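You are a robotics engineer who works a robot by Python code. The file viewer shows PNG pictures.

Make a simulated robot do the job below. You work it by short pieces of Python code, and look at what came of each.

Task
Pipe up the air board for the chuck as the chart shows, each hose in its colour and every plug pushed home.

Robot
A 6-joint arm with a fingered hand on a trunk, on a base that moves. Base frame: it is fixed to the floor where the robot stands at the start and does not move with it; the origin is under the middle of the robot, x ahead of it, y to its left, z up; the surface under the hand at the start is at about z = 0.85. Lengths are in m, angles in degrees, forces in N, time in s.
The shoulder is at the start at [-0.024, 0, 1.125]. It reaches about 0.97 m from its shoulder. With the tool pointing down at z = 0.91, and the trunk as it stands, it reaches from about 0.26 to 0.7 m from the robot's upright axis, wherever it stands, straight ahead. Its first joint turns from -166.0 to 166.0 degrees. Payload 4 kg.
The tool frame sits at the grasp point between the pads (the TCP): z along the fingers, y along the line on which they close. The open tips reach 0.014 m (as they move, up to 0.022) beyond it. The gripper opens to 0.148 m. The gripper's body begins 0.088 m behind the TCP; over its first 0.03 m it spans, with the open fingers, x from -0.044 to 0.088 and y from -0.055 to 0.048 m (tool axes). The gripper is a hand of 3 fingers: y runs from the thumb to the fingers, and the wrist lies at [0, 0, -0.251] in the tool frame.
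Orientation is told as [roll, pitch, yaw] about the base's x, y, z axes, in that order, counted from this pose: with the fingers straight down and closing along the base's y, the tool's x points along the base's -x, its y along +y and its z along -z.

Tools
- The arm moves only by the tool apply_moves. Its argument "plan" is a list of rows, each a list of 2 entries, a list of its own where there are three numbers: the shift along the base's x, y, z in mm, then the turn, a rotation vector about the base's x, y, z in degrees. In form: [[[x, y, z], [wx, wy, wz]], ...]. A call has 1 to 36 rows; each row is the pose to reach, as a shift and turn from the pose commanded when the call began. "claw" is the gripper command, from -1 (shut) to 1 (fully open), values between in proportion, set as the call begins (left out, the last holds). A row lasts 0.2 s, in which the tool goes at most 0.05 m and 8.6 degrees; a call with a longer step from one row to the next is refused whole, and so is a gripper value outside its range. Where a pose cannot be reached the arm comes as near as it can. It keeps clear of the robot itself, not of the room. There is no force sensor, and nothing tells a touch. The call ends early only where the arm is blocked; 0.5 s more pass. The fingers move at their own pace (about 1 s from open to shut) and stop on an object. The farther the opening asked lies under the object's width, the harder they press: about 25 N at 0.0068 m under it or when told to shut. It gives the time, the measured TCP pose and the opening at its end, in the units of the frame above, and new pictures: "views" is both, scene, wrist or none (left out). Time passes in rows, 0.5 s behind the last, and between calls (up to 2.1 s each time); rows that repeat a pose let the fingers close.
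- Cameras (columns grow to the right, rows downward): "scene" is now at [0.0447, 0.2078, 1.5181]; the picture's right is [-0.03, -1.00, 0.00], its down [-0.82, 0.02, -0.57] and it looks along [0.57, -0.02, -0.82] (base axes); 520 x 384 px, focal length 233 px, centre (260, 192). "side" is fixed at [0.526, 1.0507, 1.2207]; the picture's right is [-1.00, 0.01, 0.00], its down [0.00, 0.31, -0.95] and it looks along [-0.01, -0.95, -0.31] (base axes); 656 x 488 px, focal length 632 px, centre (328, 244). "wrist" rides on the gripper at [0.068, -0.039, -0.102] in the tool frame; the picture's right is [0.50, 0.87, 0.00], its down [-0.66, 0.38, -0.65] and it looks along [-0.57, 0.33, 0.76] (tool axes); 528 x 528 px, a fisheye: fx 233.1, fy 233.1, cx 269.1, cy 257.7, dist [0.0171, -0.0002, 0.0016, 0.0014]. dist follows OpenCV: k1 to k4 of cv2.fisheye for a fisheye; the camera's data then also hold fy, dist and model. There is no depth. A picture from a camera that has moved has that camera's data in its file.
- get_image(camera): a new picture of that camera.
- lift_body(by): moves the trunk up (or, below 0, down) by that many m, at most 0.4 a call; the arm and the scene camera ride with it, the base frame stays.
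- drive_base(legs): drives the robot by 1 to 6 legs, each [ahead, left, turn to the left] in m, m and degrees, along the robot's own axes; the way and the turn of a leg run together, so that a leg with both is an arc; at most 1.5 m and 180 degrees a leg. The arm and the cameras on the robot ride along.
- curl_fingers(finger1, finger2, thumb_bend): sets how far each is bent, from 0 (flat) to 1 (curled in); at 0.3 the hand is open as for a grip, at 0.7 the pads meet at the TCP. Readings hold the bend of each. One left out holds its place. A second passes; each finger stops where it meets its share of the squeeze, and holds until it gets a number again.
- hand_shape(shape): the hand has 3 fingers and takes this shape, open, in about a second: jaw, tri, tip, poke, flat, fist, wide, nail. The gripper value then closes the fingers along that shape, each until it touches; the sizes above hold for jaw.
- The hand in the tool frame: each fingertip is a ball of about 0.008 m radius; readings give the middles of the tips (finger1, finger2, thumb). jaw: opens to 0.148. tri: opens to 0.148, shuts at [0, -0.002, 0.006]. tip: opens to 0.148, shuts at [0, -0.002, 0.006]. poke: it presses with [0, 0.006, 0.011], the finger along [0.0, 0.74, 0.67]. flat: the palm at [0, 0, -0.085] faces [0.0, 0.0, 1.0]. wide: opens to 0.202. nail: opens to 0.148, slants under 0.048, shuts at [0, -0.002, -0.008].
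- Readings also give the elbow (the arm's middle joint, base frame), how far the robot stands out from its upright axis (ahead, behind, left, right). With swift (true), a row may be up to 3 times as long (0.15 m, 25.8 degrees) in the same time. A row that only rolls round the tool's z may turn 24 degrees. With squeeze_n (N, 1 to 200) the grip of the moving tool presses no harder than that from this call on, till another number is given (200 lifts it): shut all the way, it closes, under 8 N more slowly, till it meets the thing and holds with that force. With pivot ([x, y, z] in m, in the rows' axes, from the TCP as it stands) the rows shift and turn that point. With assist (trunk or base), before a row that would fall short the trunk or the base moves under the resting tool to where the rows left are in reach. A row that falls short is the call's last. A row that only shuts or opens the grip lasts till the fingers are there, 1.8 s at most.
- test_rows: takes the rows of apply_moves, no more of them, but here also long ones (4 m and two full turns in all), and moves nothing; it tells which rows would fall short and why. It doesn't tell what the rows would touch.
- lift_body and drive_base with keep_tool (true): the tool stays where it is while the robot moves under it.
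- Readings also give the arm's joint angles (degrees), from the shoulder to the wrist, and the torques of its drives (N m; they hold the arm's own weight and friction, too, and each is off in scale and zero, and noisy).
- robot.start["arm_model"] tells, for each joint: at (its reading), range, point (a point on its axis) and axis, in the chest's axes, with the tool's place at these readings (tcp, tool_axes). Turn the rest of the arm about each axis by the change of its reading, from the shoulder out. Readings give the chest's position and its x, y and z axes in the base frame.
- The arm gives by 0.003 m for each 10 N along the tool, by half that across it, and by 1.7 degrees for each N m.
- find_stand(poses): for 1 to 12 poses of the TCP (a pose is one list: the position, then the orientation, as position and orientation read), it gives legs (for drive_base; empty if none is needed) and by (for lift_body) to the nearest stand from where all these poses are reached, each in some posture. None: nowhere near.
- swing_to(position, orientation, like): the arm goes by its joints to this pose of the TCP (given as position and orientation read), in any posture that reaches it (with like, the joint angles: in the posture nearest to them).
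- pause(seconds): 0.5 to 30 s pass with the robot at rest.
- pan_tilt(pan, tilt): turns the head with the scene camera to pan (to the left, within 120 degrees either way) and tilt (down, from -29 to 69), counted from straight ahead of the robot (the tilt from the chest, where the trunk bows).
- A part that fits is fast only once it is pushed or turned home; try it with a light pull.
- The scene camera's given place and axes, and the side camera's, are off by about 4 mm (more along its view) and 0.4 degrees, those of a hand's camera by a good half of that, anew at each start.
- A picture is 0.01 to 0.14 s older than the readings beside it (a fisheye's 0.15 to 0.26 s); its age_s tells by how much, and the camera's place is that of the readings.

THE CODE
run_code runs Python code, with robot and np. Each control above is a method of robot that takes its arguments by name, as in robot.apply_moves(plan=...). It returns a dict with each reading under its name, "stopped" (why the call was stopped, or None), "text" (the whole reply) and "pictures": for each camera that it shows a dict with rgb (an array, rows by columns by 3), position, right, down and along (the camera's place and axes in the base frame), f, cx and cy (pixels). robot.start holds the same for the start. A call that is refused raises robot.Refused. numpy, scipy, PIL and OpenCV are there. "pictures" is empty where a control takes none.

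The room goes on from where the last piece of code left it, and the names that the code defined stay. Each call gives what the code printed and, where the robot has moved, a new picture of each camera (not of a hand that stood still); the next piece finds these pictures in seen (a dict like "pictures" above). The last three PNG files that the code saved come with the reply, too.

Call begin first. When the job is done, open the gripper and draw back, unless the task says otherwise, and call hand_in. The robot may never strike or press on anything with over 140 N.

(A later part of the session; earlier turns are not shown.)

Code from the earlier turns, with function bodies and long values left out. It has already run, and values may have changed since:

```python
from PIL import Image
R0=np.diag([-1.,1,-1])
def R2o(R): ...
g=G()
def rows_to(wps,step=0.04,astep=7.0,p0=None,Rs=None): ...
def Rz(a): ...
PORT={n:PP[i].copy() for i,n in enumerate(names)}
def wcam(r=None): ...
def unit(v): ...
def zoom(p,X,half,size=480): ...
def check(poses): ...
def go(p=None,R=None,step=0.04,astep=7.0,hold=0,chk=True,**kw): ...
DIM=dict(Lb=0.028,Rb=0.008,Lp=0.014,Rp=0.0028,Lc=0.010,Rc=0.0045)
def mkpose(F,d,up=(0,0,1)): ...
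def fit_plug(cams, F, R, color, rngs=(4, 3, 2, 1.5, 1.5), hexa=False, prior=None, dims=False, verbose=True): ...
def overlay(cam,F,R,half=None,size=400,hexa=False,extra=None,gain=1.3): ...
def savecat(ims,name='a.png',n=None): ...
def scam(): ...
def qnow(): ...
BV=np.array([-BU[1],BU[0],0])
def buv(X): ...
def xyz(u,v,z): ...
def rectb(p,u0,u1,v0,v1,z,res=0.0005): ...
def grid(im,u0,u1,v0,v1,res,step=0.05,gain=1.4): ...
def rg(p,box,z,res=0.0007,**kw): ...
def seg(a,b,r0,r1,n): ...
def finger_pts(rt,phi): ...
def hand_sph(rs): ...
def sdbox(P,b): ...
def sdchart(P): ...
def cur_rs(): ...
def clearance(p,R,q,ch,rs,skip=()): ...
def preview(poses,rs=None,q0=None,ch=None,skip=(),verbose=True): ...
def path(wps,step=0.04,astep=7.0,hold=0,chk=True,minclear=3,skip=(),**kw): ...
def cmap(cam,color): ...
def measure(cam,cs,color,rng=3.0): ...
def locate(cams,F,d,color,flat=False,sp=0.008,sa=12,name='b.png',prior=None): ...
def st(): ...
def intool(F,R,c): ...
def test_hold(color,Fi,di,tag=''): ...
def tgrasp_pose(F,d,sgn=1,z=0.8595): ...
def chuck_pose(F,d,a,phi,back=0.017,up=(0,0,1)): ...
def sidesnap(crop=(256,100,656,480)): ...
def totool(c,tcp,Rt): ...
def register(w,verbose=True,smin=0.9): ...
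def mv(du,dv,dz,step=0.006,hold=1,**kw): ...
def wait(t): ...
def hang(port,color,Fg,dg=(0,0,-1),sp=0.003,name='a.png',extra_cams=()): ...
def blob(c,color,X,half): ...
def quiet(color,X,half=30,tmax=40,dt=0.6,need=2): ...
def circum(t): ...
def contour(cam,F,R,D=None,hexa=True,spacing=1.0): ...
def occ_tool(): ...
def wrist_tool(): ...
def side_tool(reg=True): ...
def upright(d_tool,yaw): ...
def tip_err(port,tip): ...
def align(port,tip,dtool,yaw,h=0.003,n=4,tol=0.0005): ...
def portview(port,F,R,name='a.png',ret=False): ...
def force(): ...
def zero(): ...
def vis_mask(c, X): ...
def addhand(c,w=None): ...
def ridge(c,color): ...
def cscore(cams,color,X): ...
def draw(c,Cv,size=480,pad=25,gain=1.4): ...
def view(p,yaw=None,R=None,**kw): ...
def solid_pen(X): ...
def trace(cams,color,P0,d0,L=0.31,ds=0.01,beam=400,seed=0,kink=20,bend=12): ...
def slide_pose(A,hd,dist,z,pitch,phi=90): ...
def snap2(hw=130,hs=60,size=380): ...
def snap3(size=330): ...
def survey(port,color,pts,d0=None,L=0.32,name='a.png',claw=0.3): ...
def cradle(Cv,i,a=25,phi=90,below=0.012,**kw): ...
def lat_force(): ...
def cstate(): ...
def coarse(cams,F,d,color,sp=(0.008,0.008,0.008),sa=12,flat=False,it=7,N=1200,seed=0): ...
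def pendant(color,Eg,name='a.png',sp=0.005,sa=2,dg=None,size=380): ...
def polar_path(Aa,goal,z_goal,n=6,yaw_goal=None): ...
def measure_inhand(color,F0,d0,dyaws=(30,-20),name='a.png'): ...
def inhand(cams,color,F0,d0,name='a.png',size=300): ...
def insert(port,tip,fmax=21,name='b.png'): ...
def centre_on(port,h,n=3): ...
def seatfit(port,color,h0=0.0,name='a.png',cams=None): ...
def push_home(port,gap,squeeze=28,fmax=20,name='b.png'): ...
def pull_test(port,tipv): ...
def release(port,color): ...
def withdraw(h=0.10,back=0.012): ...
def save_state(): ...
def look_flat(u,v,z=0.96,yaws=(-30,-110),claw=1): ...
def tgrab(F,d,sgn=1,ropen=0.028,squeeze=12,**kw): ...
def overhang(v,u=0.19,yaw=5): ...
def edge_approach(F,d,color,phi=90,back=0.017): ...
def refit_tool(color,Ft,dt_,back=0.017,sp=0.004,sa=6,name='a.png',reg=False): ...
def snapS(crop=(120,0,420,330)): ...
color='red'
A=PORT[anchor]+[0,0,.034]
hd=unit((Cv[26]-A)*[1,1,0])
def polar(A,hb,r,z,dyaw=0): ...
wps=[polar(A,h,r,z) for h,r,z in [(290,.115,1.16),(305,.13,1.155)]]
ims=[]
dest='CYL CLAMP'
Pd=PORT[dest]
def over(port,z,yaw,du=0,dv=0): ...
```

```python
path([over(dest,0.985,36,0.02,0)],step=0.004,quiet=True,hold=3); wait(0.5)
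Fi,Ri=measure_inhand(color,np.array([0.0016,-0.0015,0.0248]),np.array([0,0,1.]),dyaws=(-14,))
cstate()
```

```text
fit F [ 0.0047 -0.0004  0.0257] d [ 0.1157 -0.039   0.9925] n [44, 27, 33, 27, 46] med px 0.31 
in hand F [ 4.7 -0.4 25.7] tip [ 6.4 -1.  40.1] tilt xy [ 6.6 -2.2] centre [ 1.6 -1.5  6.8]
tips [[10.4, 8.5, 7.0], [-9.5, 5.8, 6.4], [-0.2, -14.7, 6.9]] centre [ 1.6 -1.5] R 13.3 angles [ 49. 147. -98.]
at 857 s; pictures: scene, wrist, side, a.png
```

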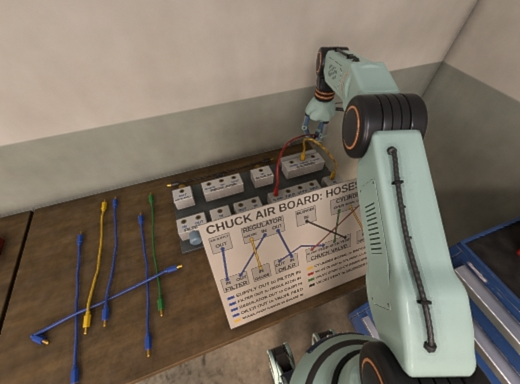

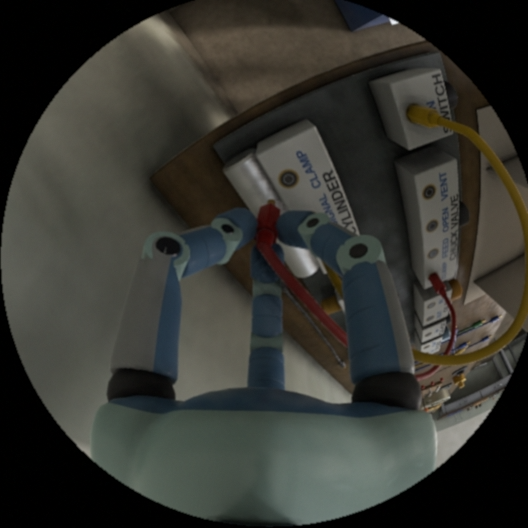

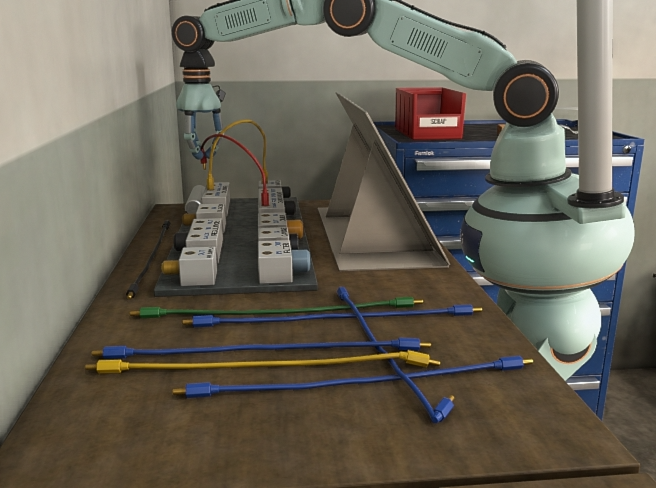

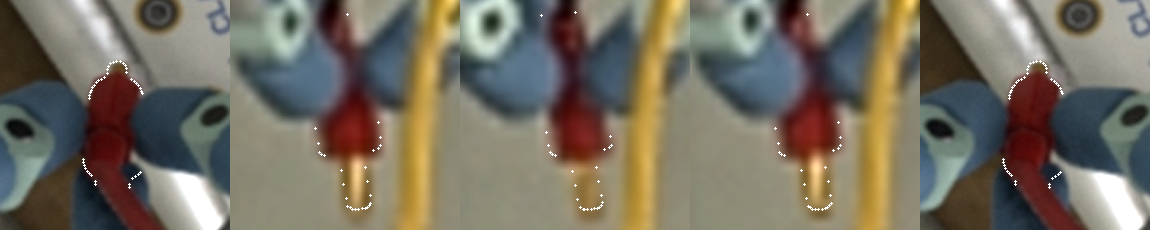

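```python
cams=[wrist_tool(),side_tool(),side_tool(),wrist_tool()]
w=register(wcam(),True)
for F0,d0 in [([0.003,-0.0005,0.0275],[0.04,0,1.]),([0.002,-0.0005,0.0265],[0.0,0,1.])]:
    Fi,Ri=inhand(cams,color,np.array(F0),unit(d0),size=340)
```

```text
register: 4 ports, shift [-0.8 -0.1 -0.7] [ 0.03  0.04 -0.12] rms 0.13
fit F [ 0.0048 -0.0007  0.0261] d [0.0904 0.019  0.9957] n [34, 27, 27, 35] med px 0.29 
in hand F [ 4.8 -0.7 26.1] tip [ 6.1 -0.4 40.6] tilt xy [5.2 1.1] centre [ 1.6 -1.5  6.8]
fit F [ 0.0049 -0.0006  0.0252] d [ 0.1148 -0.0318  0.9929] n [45, 28, 28, 45] med px 0.22 
in hand F [ 4.9 -0.6 25.2] tip [ 6.6 -1.  39.7] tilt xy [ 6.6 -1.8] centre [ 1.6 -1.5  6.8]
at 857 s; pictures: a.png
```

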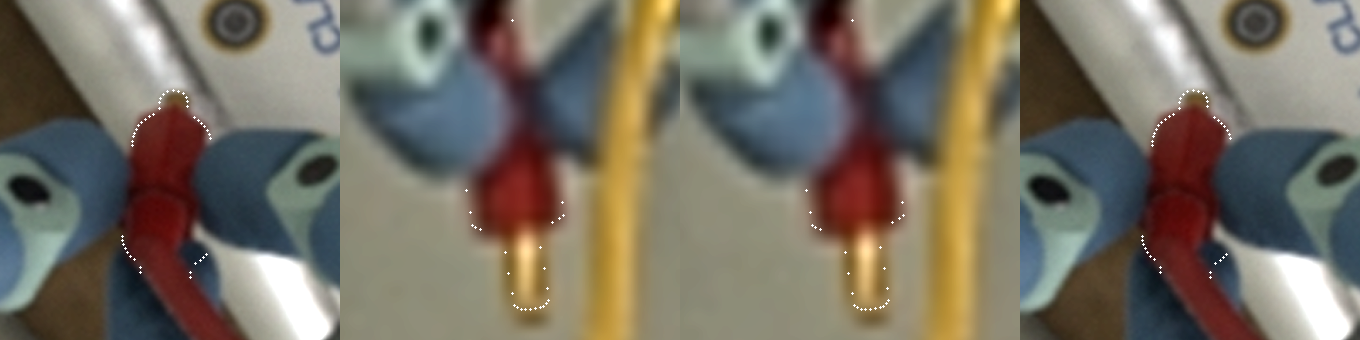

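```python
def fit_z(cams,color,F0,d0,z):
    t=np.array(g.last['fingertips']); cc=np.r_[circum(t),t[:,2].mean()]
    def prior(F,R):
        d=R[:,0]; X=F+d*(cc[2]-F[2])/d[2]; return np.r_[(X-cc)[:2]/0.001,(F[2]-z)/0.00005]
    F,R=fit_plug(cams,*mkpose(np.r_[F0[:2],z],d0),color,rngs=(2,1.5,1.5),prior=prior,verbose=False)
    print('F',(F*1000).round(1),'tip',((F+DIM['Lp']*R[:,0])*1000).round(1),'tilt',np.degrees(R[:2,0]).round(1)); return F,R
ims=[];res=[]
for z in (0.027,0.0285,0.030):
    F,R=fit_z(cams[:2],color,np.array([0.0035,0.0]),unit([0.07,0,1]),z); res.append((F,R))
    ims.append(np.vstack([overlay(c,F,R,size=400,half=0.026*c['f']/np.linalg.norm(c['position']),gain=2.0) for c in cams[:2]]))
savecat(ims,'a.png')
```

```text
F [ 4.3 -0.5 27. ] tip [ 5.8  0.1 41.5] tilt [5.9 2.2]
F [ 3.6 -0.1 28.5] tip [ 5.1  0.3 43. ] tilt [5.6 1.4]
F [ 3.   0.3 30. ] tip [ 4.5  0.7 44.5] tilt [5.7 1.5]
at 857 s; pictures: a.png
```

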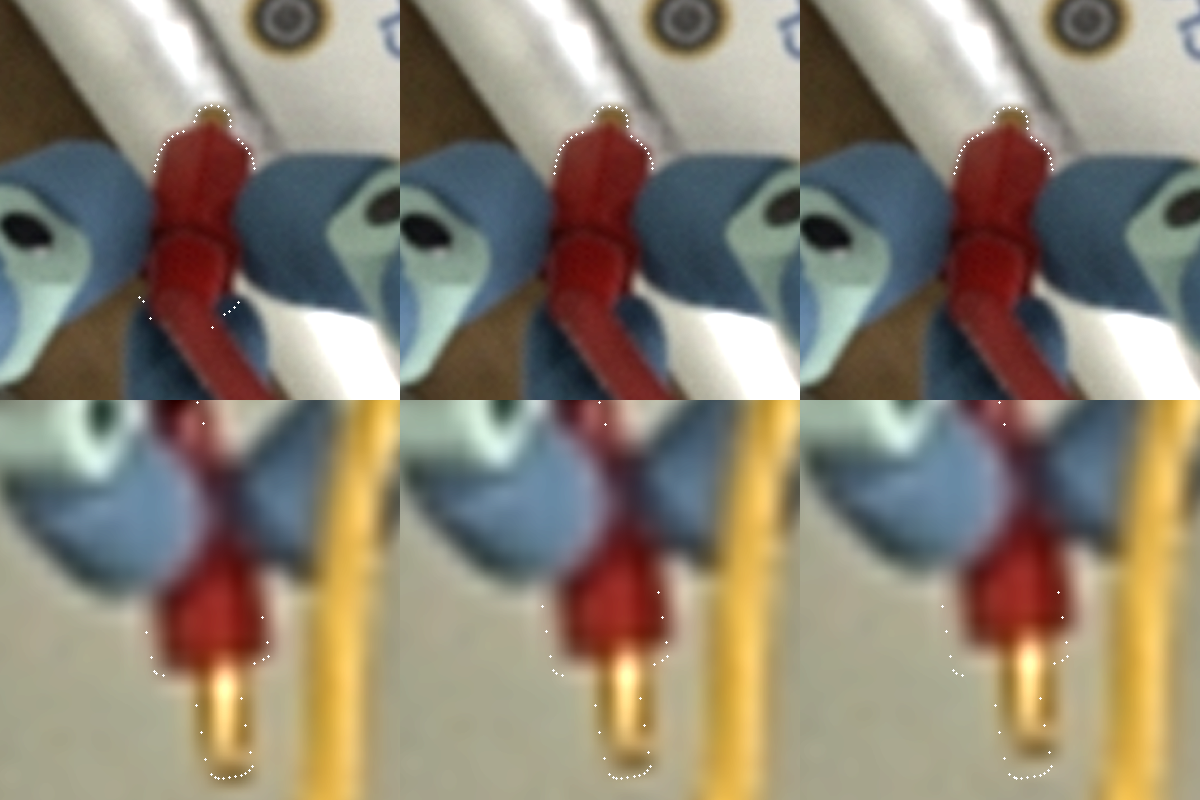

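```python
Fi=np.array([0.0044,-0.0005,0.0268]); dt=unit([0.102,0.01,1]); Ri=mkpose(Fi,dt)[1]; tip=Fi+DIM['Lp']*dt
go(np.r_[(Pd+xyz(0.004,0,0))[:2],0.97],None,step=0.004,quiet=True)
align(dest,tip,dt,36)
portview(dest,Fi,Ri,name='b.png'); cstate()
```

```text
tip err uvz [1.3 0.4 1.8]
tip err uvz [-0.  -0.1  1.5]
tips [[10.4, 8.5, 7.0], [-9.5, 5.8, 6.4], [-0.2, -14.7, 6.9]] centre [ 1.6 -1.5] R 13.3 angles [ 49. 147. -98.]
at 861 s; pictures: scene, wrist, side, b.png
```

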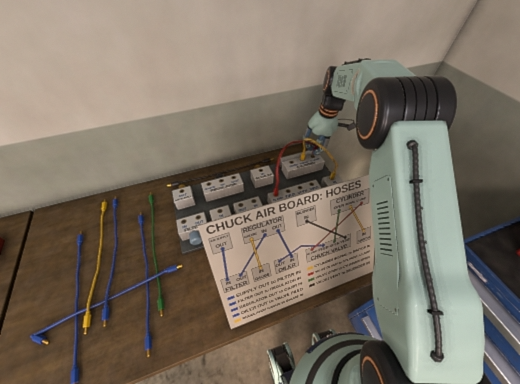

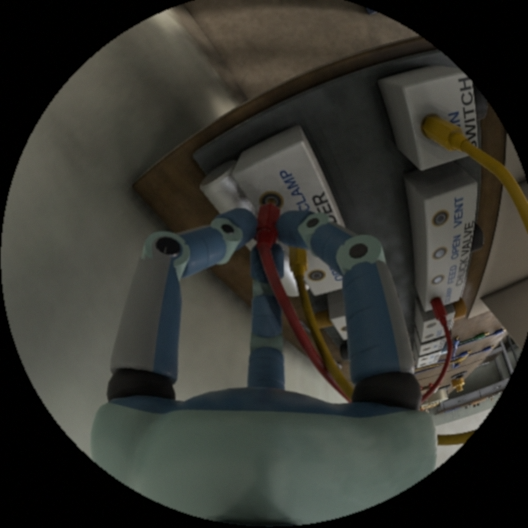

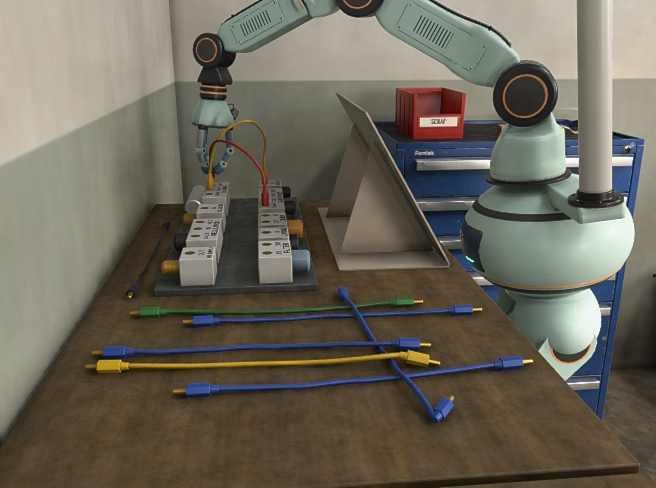

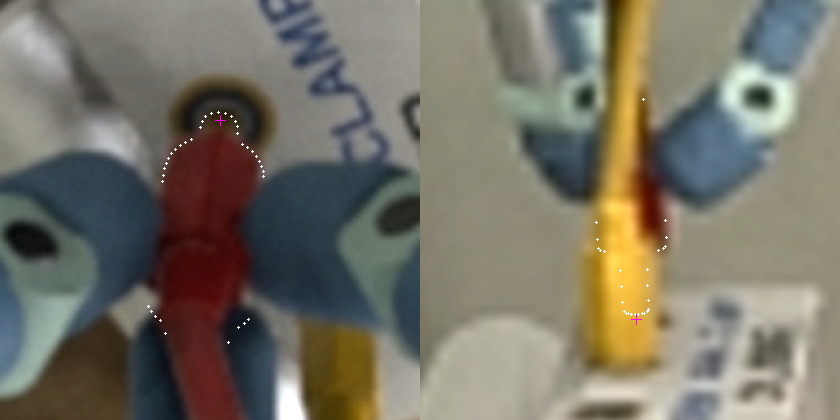

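```python
def insert_light(port,tip,depth=0.009,fmax=9.5,name='b.png'):
    e=tip_err(port,tip); go(g.p-(e-[0,0,0.0012])*[0.85,0.85,1],hold=2,quiet=True,chk=False); zero(); log=[]; ims=[]
    for k in range(14):
        e=tip_err(port,tip); corr=-0.5*e*[1,1,0] if e[2]>-0.003 else np.zeros(3)
        go(g.p+corr+[0,0,-0.0017],hold=1,quiet=True,chk=False)
        e=tip_err(port,tip); f=force(); log.append('%.1f/%.0fN(%.1f,%.1f)'%(-e[2]*1000,f,*(buv(e)[:2]*1000)))
        ims.append(np.clip(zoom(g.w,g.w['tcp']+g.w['Rt']@[0,0,0.018],36,190)*1.8,0,255).astype(np.uint8))
        if e[2]>-0.004 and f>6: print('meets the rim'); break
        if f>fmax or e[2]<-depth: break
    print(' '.join(log)); cstate()
    if name: savecat(ims[-7:],name)
    return -e[2]
dep=insert_light(dest,tip)
```

```text
-0.6/-0N(-0.4,0.3) 0.3/-0N(-0.3,0.5) 2.6/2N(-0.1,0.3) 3.0/3N(-0.3,0.2) 4.4/4N(0.3,-0.5) 7.9/1N(-0.3,-0.2) 8.6/2N(-0.4,0.0) 8.9/3N(-0.1,-0.3) 9.1/5N(0.0,0.2)
tips [[9.4, 6.1, 6.0], [-8.6, 3.7, 5.0], [0.1, -14.8, 5.8]] centre [ 1.4 -2.9] R 12.0 angles [ 48. 147. -96.]
at 867 s; pictures: scene, wrist, side, b.png
```

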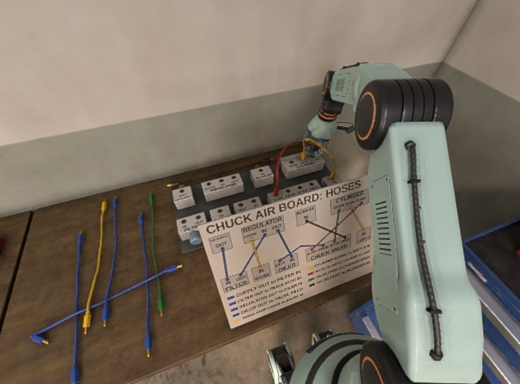

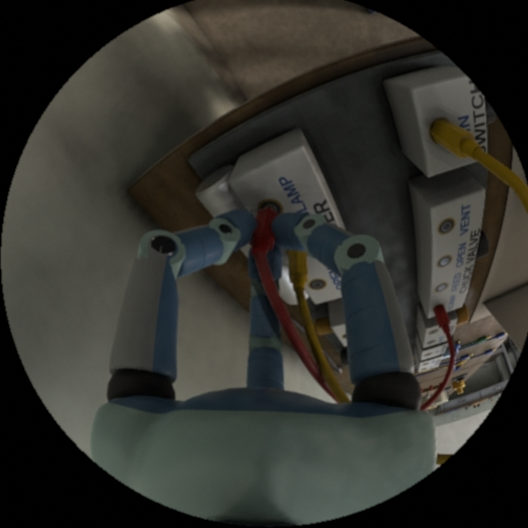

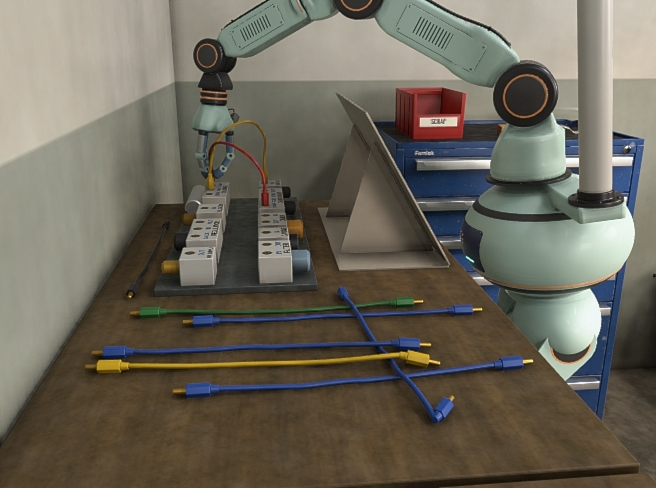

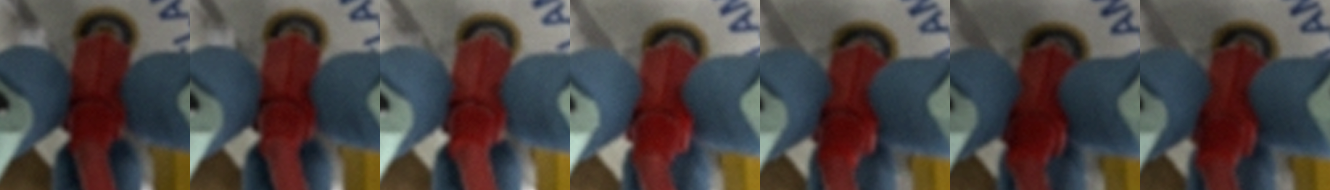

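```python
for h0 in (0.008,0.011,0.013):
    gap=seatfit(dest,color,h0,name=None)
w=register(wcam(),False); X=PORT[dest]
ims=[]
for h in (0.008,0.0105,0.013):
    F,R=mkpose(X+[0,0,h],[0,0,-1]); ims.append(overlay(w,F,R,size=450,gain=2.2,extra=[X]))
savecat(ims,'a.png')
```

```text
CYL CLAMP gap 5.2 mm tilt [-0.4  0.1]
CYL CLAMP gap 6.8 mm tilt [-10.4  -5.4]
CYL CLAMP gap 6.9 mm tilt [-9.9 -5. ]
at 867 s; pictures: a.png
```

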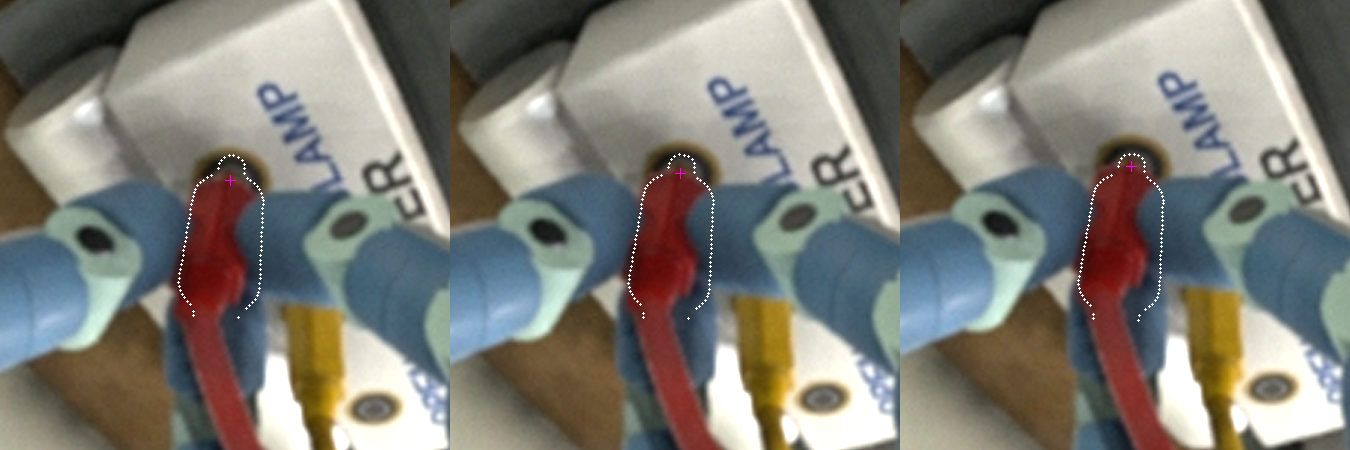

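```python
w=register(wcam(),False)
C=w['tcp']+w['Rt']@np.r_[circum(np.array(g.last['fingertips'])),0.006]; print('grip centre rel. port',(buv(C-X)*1000).round(1))
C0=w['tcp']+w['Rt']@[0,0,0.006]; print('hand centre rel. port',(buv(C0-X)*1000).round(1), R2o(g.R))
Rn=Rz(36)@R0; cc=np.r_[0.5*circum(np.array(g.last['fingertips'])),0.006]
off=g.p-w['tcp']
pn=np.r_[X[:2],C[2]]-Rn@cc+off*[1,1,0.5]
print((pn-g.p)*1000)
go(pn,Rn,step=0.002,astep=1.5,hold=2,quiet=True,chk=False); cstate()
w=register(wcam(),False); C=w['tcp']+w['Rt']@np.r_[circum(np.array(g.last['fingertips'])),0.006]; print('grip centre rel. port',(buv(C-X)*1000).round(1))
ims=[]
for h in (0.006,0.008,0.0105):
    F,R=mkpose(X+[0,0,h],[0,0,-1]); ims.append(overlay(w,F,R,size=450,gain=2.2,extra=[X]))
savecat(ims,'a.png')
```

```text
grip centre rel. port [ 1.8 -1.3 26.5]
hand centre rel. port [ 1.6  1.9 26.6] [-0.5729 -5.8237 36.0291]
[-1.1374 -0.1679  1.3774]
tips [[8.9, 6.6, 5.8], [-8.6, 3.7, 5.0], [0.1, -14.8, 5.8]] centre [ 1.5 -2.9] R 12.0 angles [ 52. 147. -97.]
grip centre rel. port [ 1.8 -1.6 25.5]
at 869 s; pictures: scene, wrist, side, a.png
```

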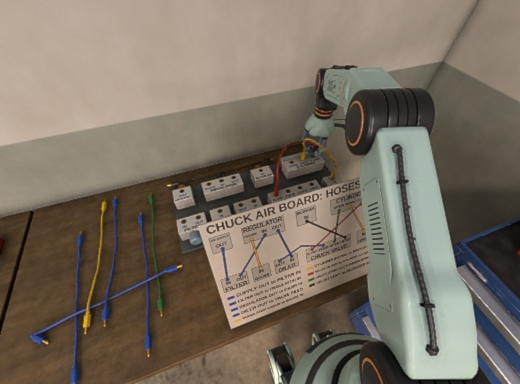

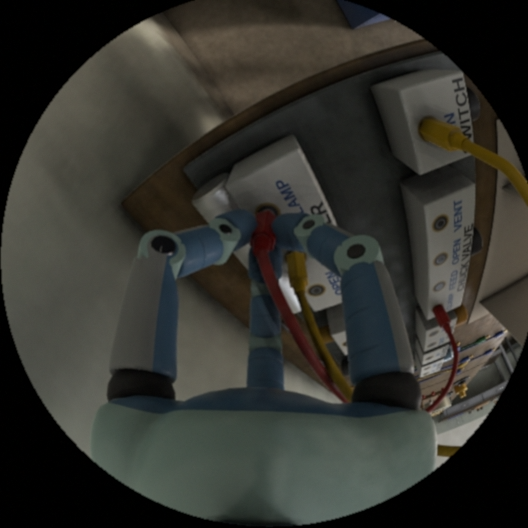

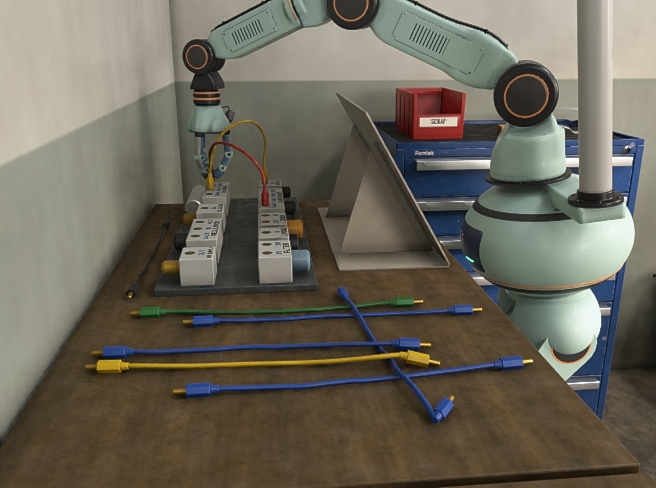

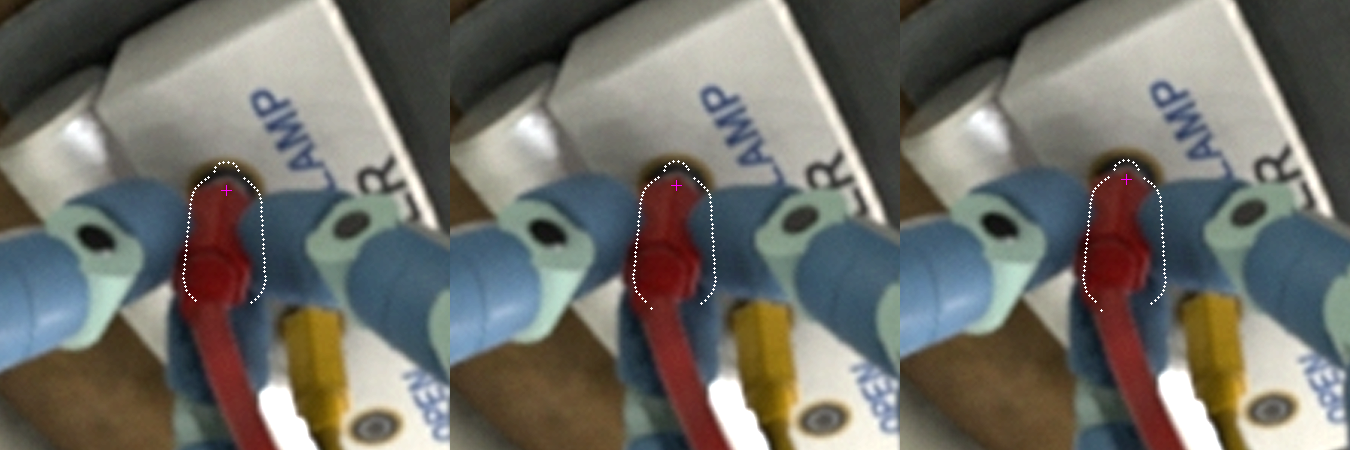

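```python
mv(-1.5,0.5,0,chk=False,hold=2)
w=register(wcam(),False); C=w['tcp']+w['Rt']@np.r_[circum(np.array(g.last['fingertips'])),0.006]; print('grip centre rel. port',(buv(C-X)*1000).round(1))
go(hold=5,claw=-1,squeeze_n=25,quiet=True,chk=False); cstate()
w=register(wcam(),False); C=w['tcp']+w['Rt']@np.r_[circum(np.array(g.last['fingertips'])),0.006]; print('grip centre rel. port',(buv(C-X)*1000).round(1))
ims=[]
for h in (0.006,0.008,0.0105):
    F,R=mkpose(X+[0,0,h],[0,0,-1]); ims.append(overlay(w,F,R,size=450,gain=2.2,extra=[X]))
savecat(ims,'a.png')
```

```text
grip centre rel. port [ 0.4 -0.6 25.1]
tips [[7.1, 7.1, 4.9], [-3.8, 5.9, 5.4], [0.0, -12.3, 5.6]] centre [ 2.6 -2.3] R 10.4 angles [  64.  128. -105.]
grip centre rel. port [-1.6 -2.  24.1]
at 871 s; pictures: scene, wrist, side, a.png
```

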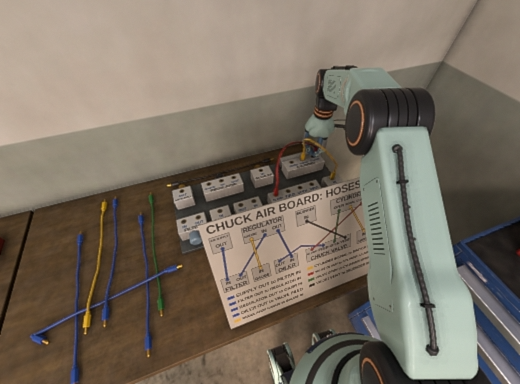

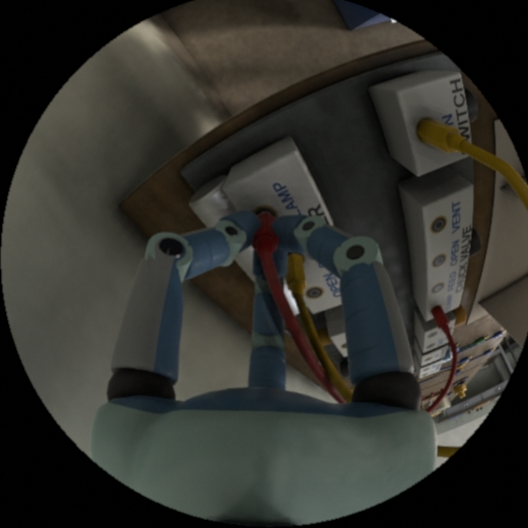

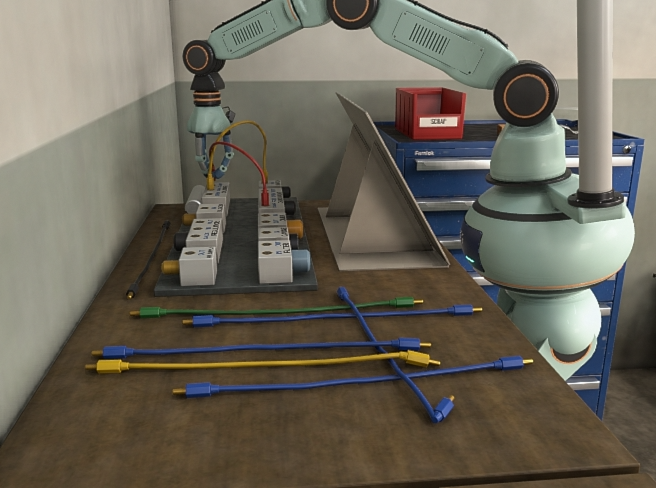

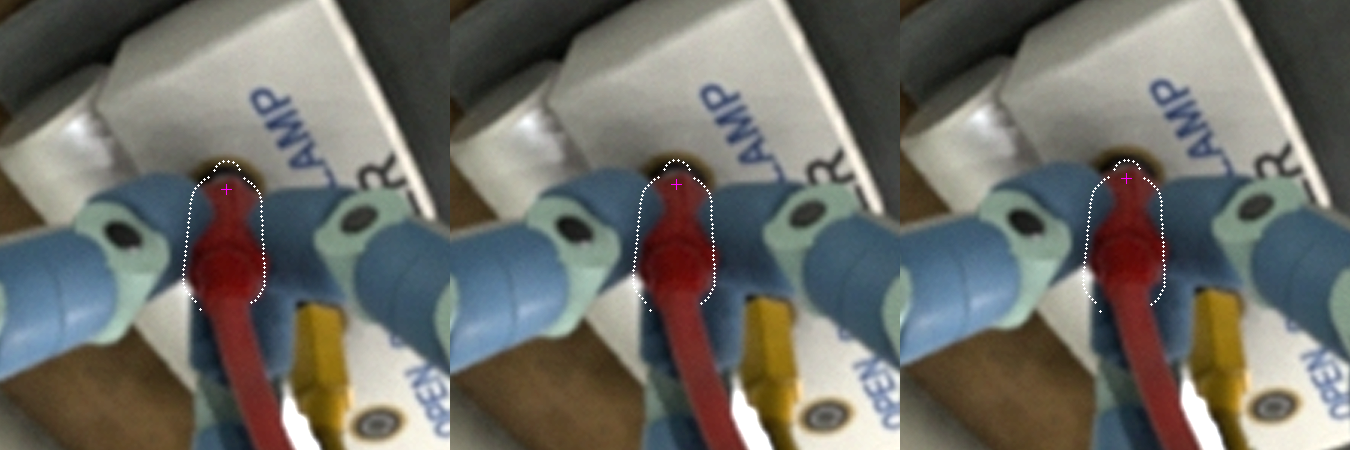

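```python
def gripc(port):
    w=register(wcam(),False); g.w=w; return w['tcp']+w['Rt']@np.r_[circum(np.array(g.last['fingertips'])),0.006]-PORT[port]
zero()
for k in range(2):
    e=gripc(dest); go(g.p-0.9*e*[1,1,0],hold=2,quiet=True,chk=False); print((buv(gripc(dest))*1000).round(1),'%.0f N'%force())
cstate(); ims=[]; log=[]
for k in range(9):
    go(g.p+[0,0,-0.002],hold=1,quiet=True,chk=False); e=gripc(dest); f=force(); log.append('%.1f/%.0fN(%.1f,%.1f)'%(e[2]*1000,f,*(buv(e)[:2]*1000)))
    ims.append(np.clip(zoom(g.w,g.w['tcp']+g.w['Rt']@[0,0,0.012],40,190)*2,0,255).astype(np.uint8))
    if f>20 or e[2]<0.0145: break
print(log); cstate(); savecat(ims[-7:],'b.png')
```

```text
[-2.1 -0.8 24.2] -0 N
[-0.3 -0.3 24.5] -1 N
tips [[8.7, 5.9, 5.1], [-4.7, 5.2, 4.9], [0.0, -12.3, 5.6]] centre [ 2.4 -2.3] R 10.3 angles [  52.  134. -104.]
['24.3/2N(-0.4,-0.6)', '22.1/2N(-1.5,-0.9)', '20.6/3N(0.1,-0.0)', '20.4/8N(-1.1,-0.2)', '20.1/10N(-1.1,-0.2)', '18.7/12N(-1.1,-0.1)', '18.4/14N(-0.5,-1.0)', '14.5/10N(-0.3,-0.5)']
tips [[7.8, 7.0, 4.9], [-4.5, 5.6, 5.7], [0.0, -12.3, 5.6]] centre [ 2.6 -2.1] R 10.5 angles [  60.  133. -104.]
at 880 s; pictures: scene, wrist, side, b.png
```

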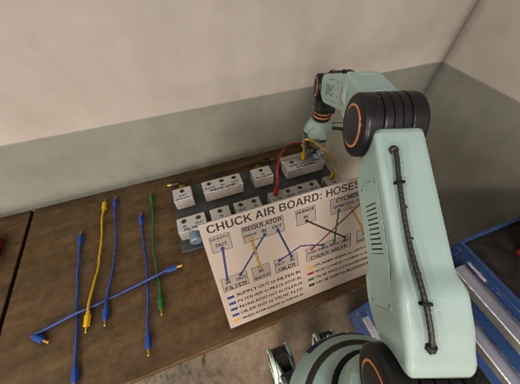

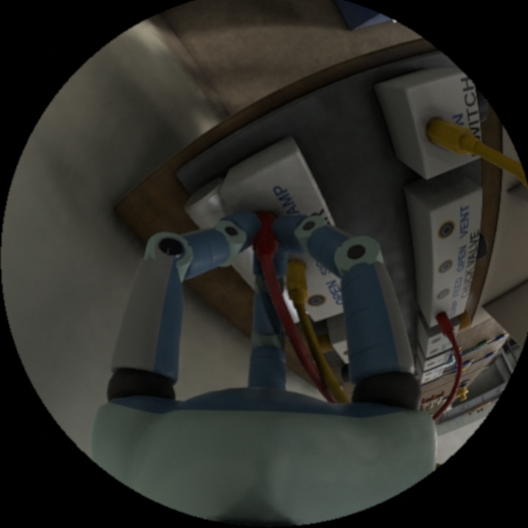

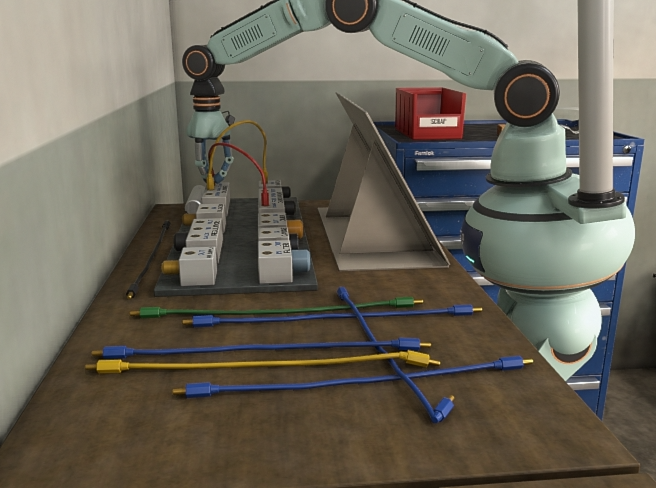

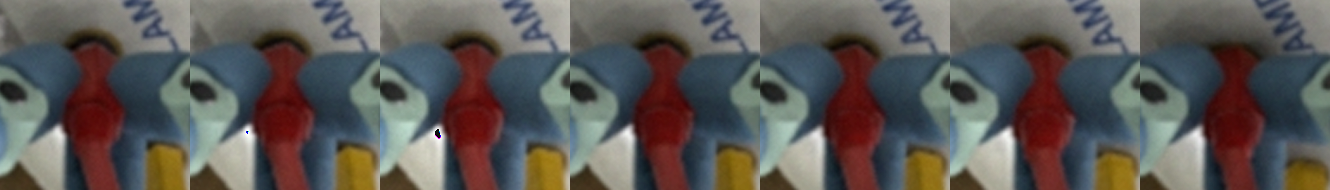

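```python
log=[]
for k in range(4):
    go(g.p+[0,0,-0.002],hold=1,quiet=True,chk=False); e=gripc(dest); f=force(); log.append('%.1f/%.0fN'%(e[2]*1000,f))
    if f>19 or e[2]<0.012: break
print(log)
w=g.w; tipv=w['Rt'].T@(PORT[dest]+[0,0,-0.0156]-w['tcp'])
pull_test(dest,tipv)
gap=release(dest,color)
```

```text
['14.1/11N', '14.3/16N', '13.6/18N', '12.5/23N']
pull and re-press 15.1/14N 15.6/6N 15.6/2N 14.4/-1N 14.0/-1N 14.0/-3N 14.0/-5N 13.9/-1N 13.8/3N 13.9/10N 15.8/14N
CYL CLAMP gap -8.8 mm tilt [-2.9 -1.8]
at 891 s; pictures: scene, wrist, side, a.png
```

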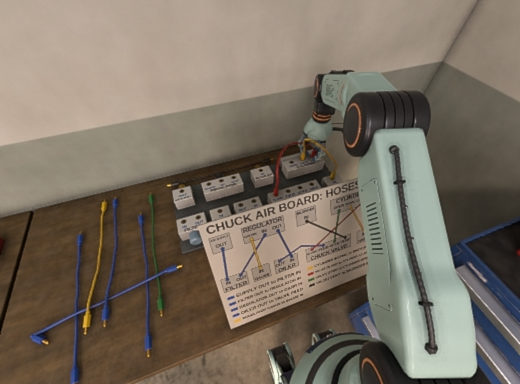

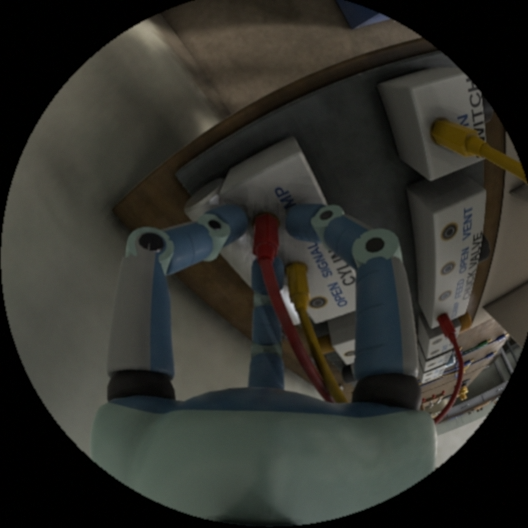

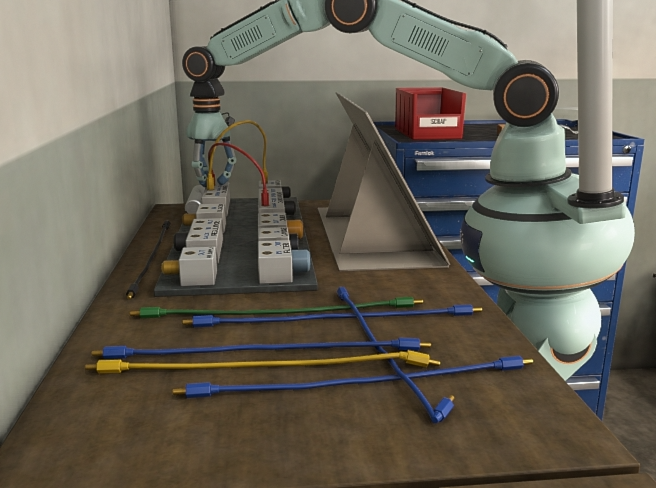

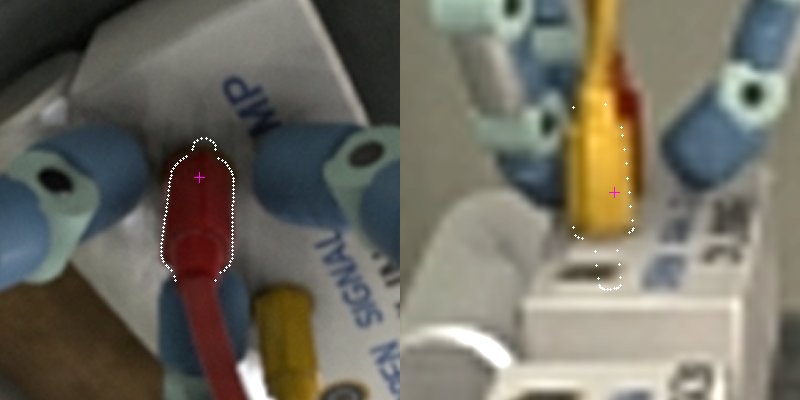

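```python
withdraw(h=0.13,back=0.02); save_state()
c1=view(xyz(0.70,-0.47,1.10),20); c2=view(xyz(0.68,-0.40,1.13),-60)
savecat([np.clip(c['rgb']*1.5,0,255).astype(np.uint8) for c in (c1,c2)],'a.png')
```

```text
at 898 s; pictures: scene, wrist, side, a.png
```

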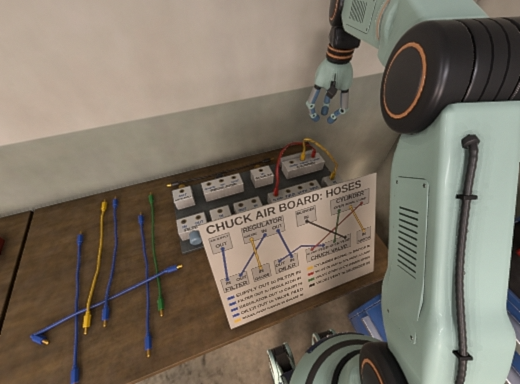

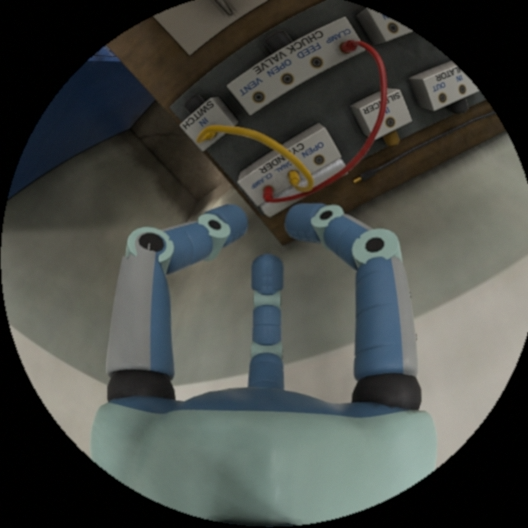

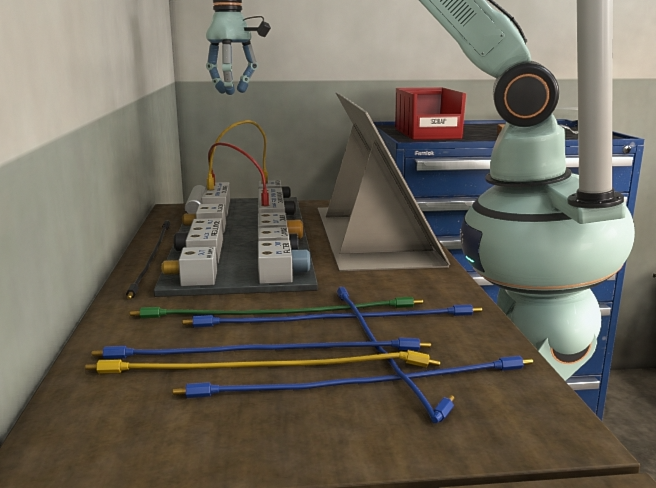

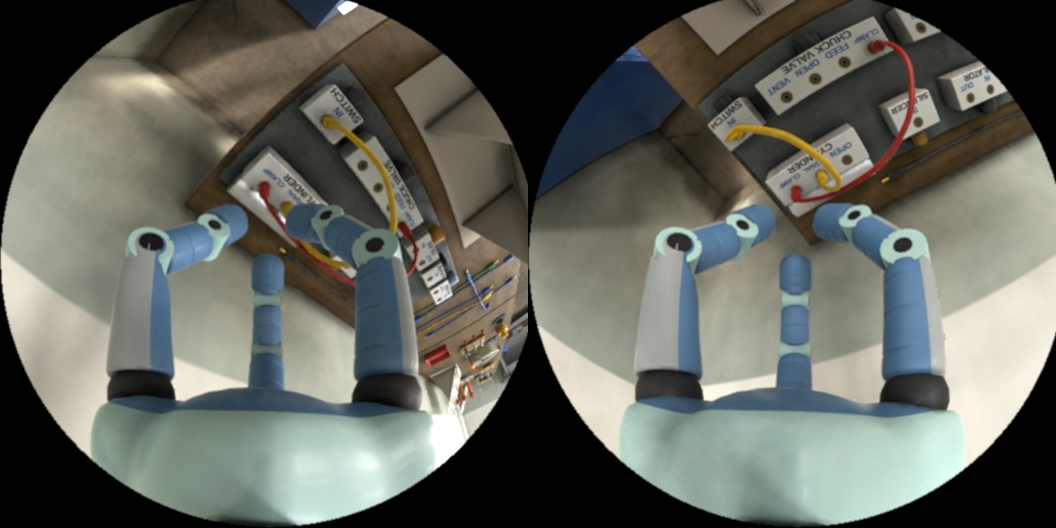

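```python
c3=view(xyz(0.66,-0.30,1.13),-120); cs=addhand(scam())
cams=[c1,c2,c3,cs]
ARCH={}
ARCH['red']=trace(cams,'red',PORT['VALVE CLAMP']+[0,0,.034],[0,0,1],L=0.32)
ARCH['yellow']=trace(cams,'yellow',PORT['SWITCH IN']+[0,0,.034],[0,0,1],L=0.32)
for k,Cv in ARCH.items(): print(k,(buv(Cv)[::2]*1000).round(0).astype(int).tolist())
savecat([draw(c,np.vstack(list(ARCH.values())),340) for c in cams],'a.png')
```

```text
red [[616, -239, 941], [619, -240, 960], [626, -243, 979], [637, -247, 995], [650, -255, 1007], [665, -265, 1016], [680, -277, 1021], [694, -291, 1023], [706, -307, 1020], [715, -324, 1016], [722, -342, 1010], [726, -360, 1005], [730, -379, 998], [733, -395, 987], [734, -411, 975], [735, -424, 960], [735, -436, 944]]
yellow [[616, -450, 941], [615, -446, 960], [614, -441, 979], [613, -432, 997], [613, -421, 1014], [618, -408, 1029], [626, -396, 1041], [638, -383, 1051], [654, -373, 1055], [673, -368, 1052], [690, -367, 1043], [705, -370, 1030], [715, -372, 1013], [724, -373, 995], [728, -374, 976], [730, -374, 956], [731, -376, 936]]
at 900 s; pictures: scene, wrist, side, a.png
```

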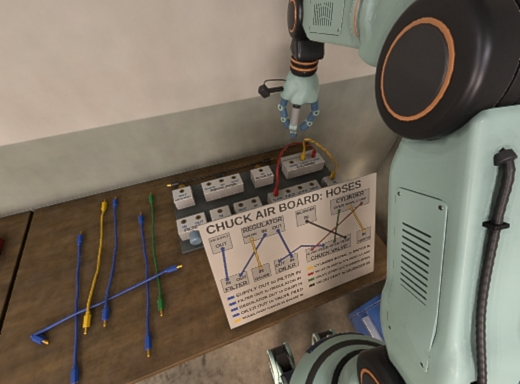

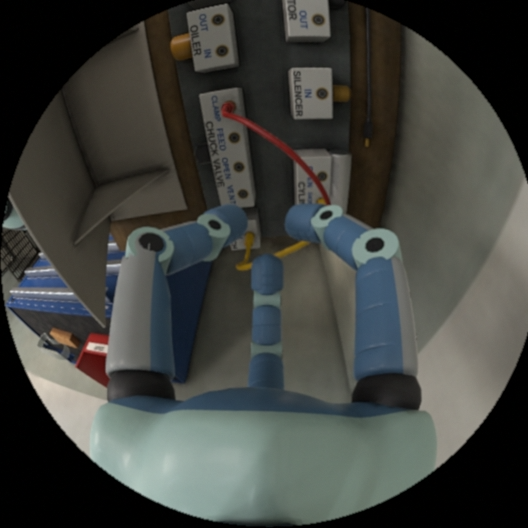

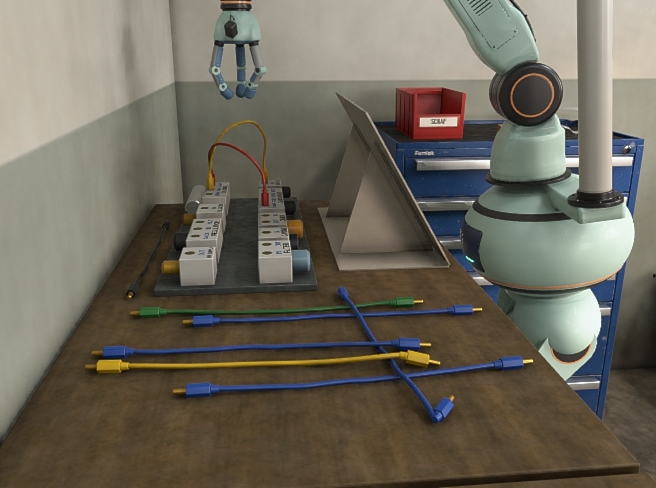

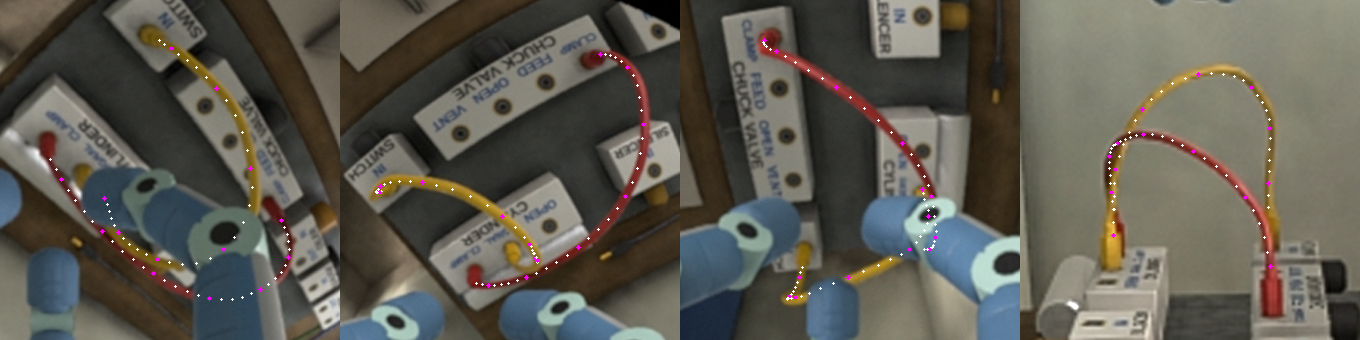

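```python
go(xyz(0.62,-0.1,1.16),Rz(-80)@R0,quiet=True); go(xyz(0.55,0.14,1.12),Rz(-60)@R0,quiet=True)
c0=view(xyz(0.56,0.22,1.05),-60,claw=1)
Image.fromarray(rg(c0,(0.27,0.87,0.05,0.52),0.856)).save('a.png') if not isinstance(rg(c0,(0.27,0.87,0.05,0.52),0.856),Image.Image) else rg(c0,(0.27,0.87,0.05,0.52),0.856).save('a.png')
cams=look_flat(0.53,0.15)
Fp,Rp=locate(cams,xyz(0.503,0.107,.858),-BV,'blue',flat=True); print(buv(Rp[:,0]))
```

```text
fit F [0.4933 0.1532 0.8576] d [ 0.1096 -0.9917 -0.0666] n [122, 90] med px 0.3 
  coarse score 1.70 uv [0.5046 0.1102 0.8576]
[ 0.0239 -0.9975 -0.0666]
at 910 s; pictures: scene, wrist, side, a.png, b.png
```

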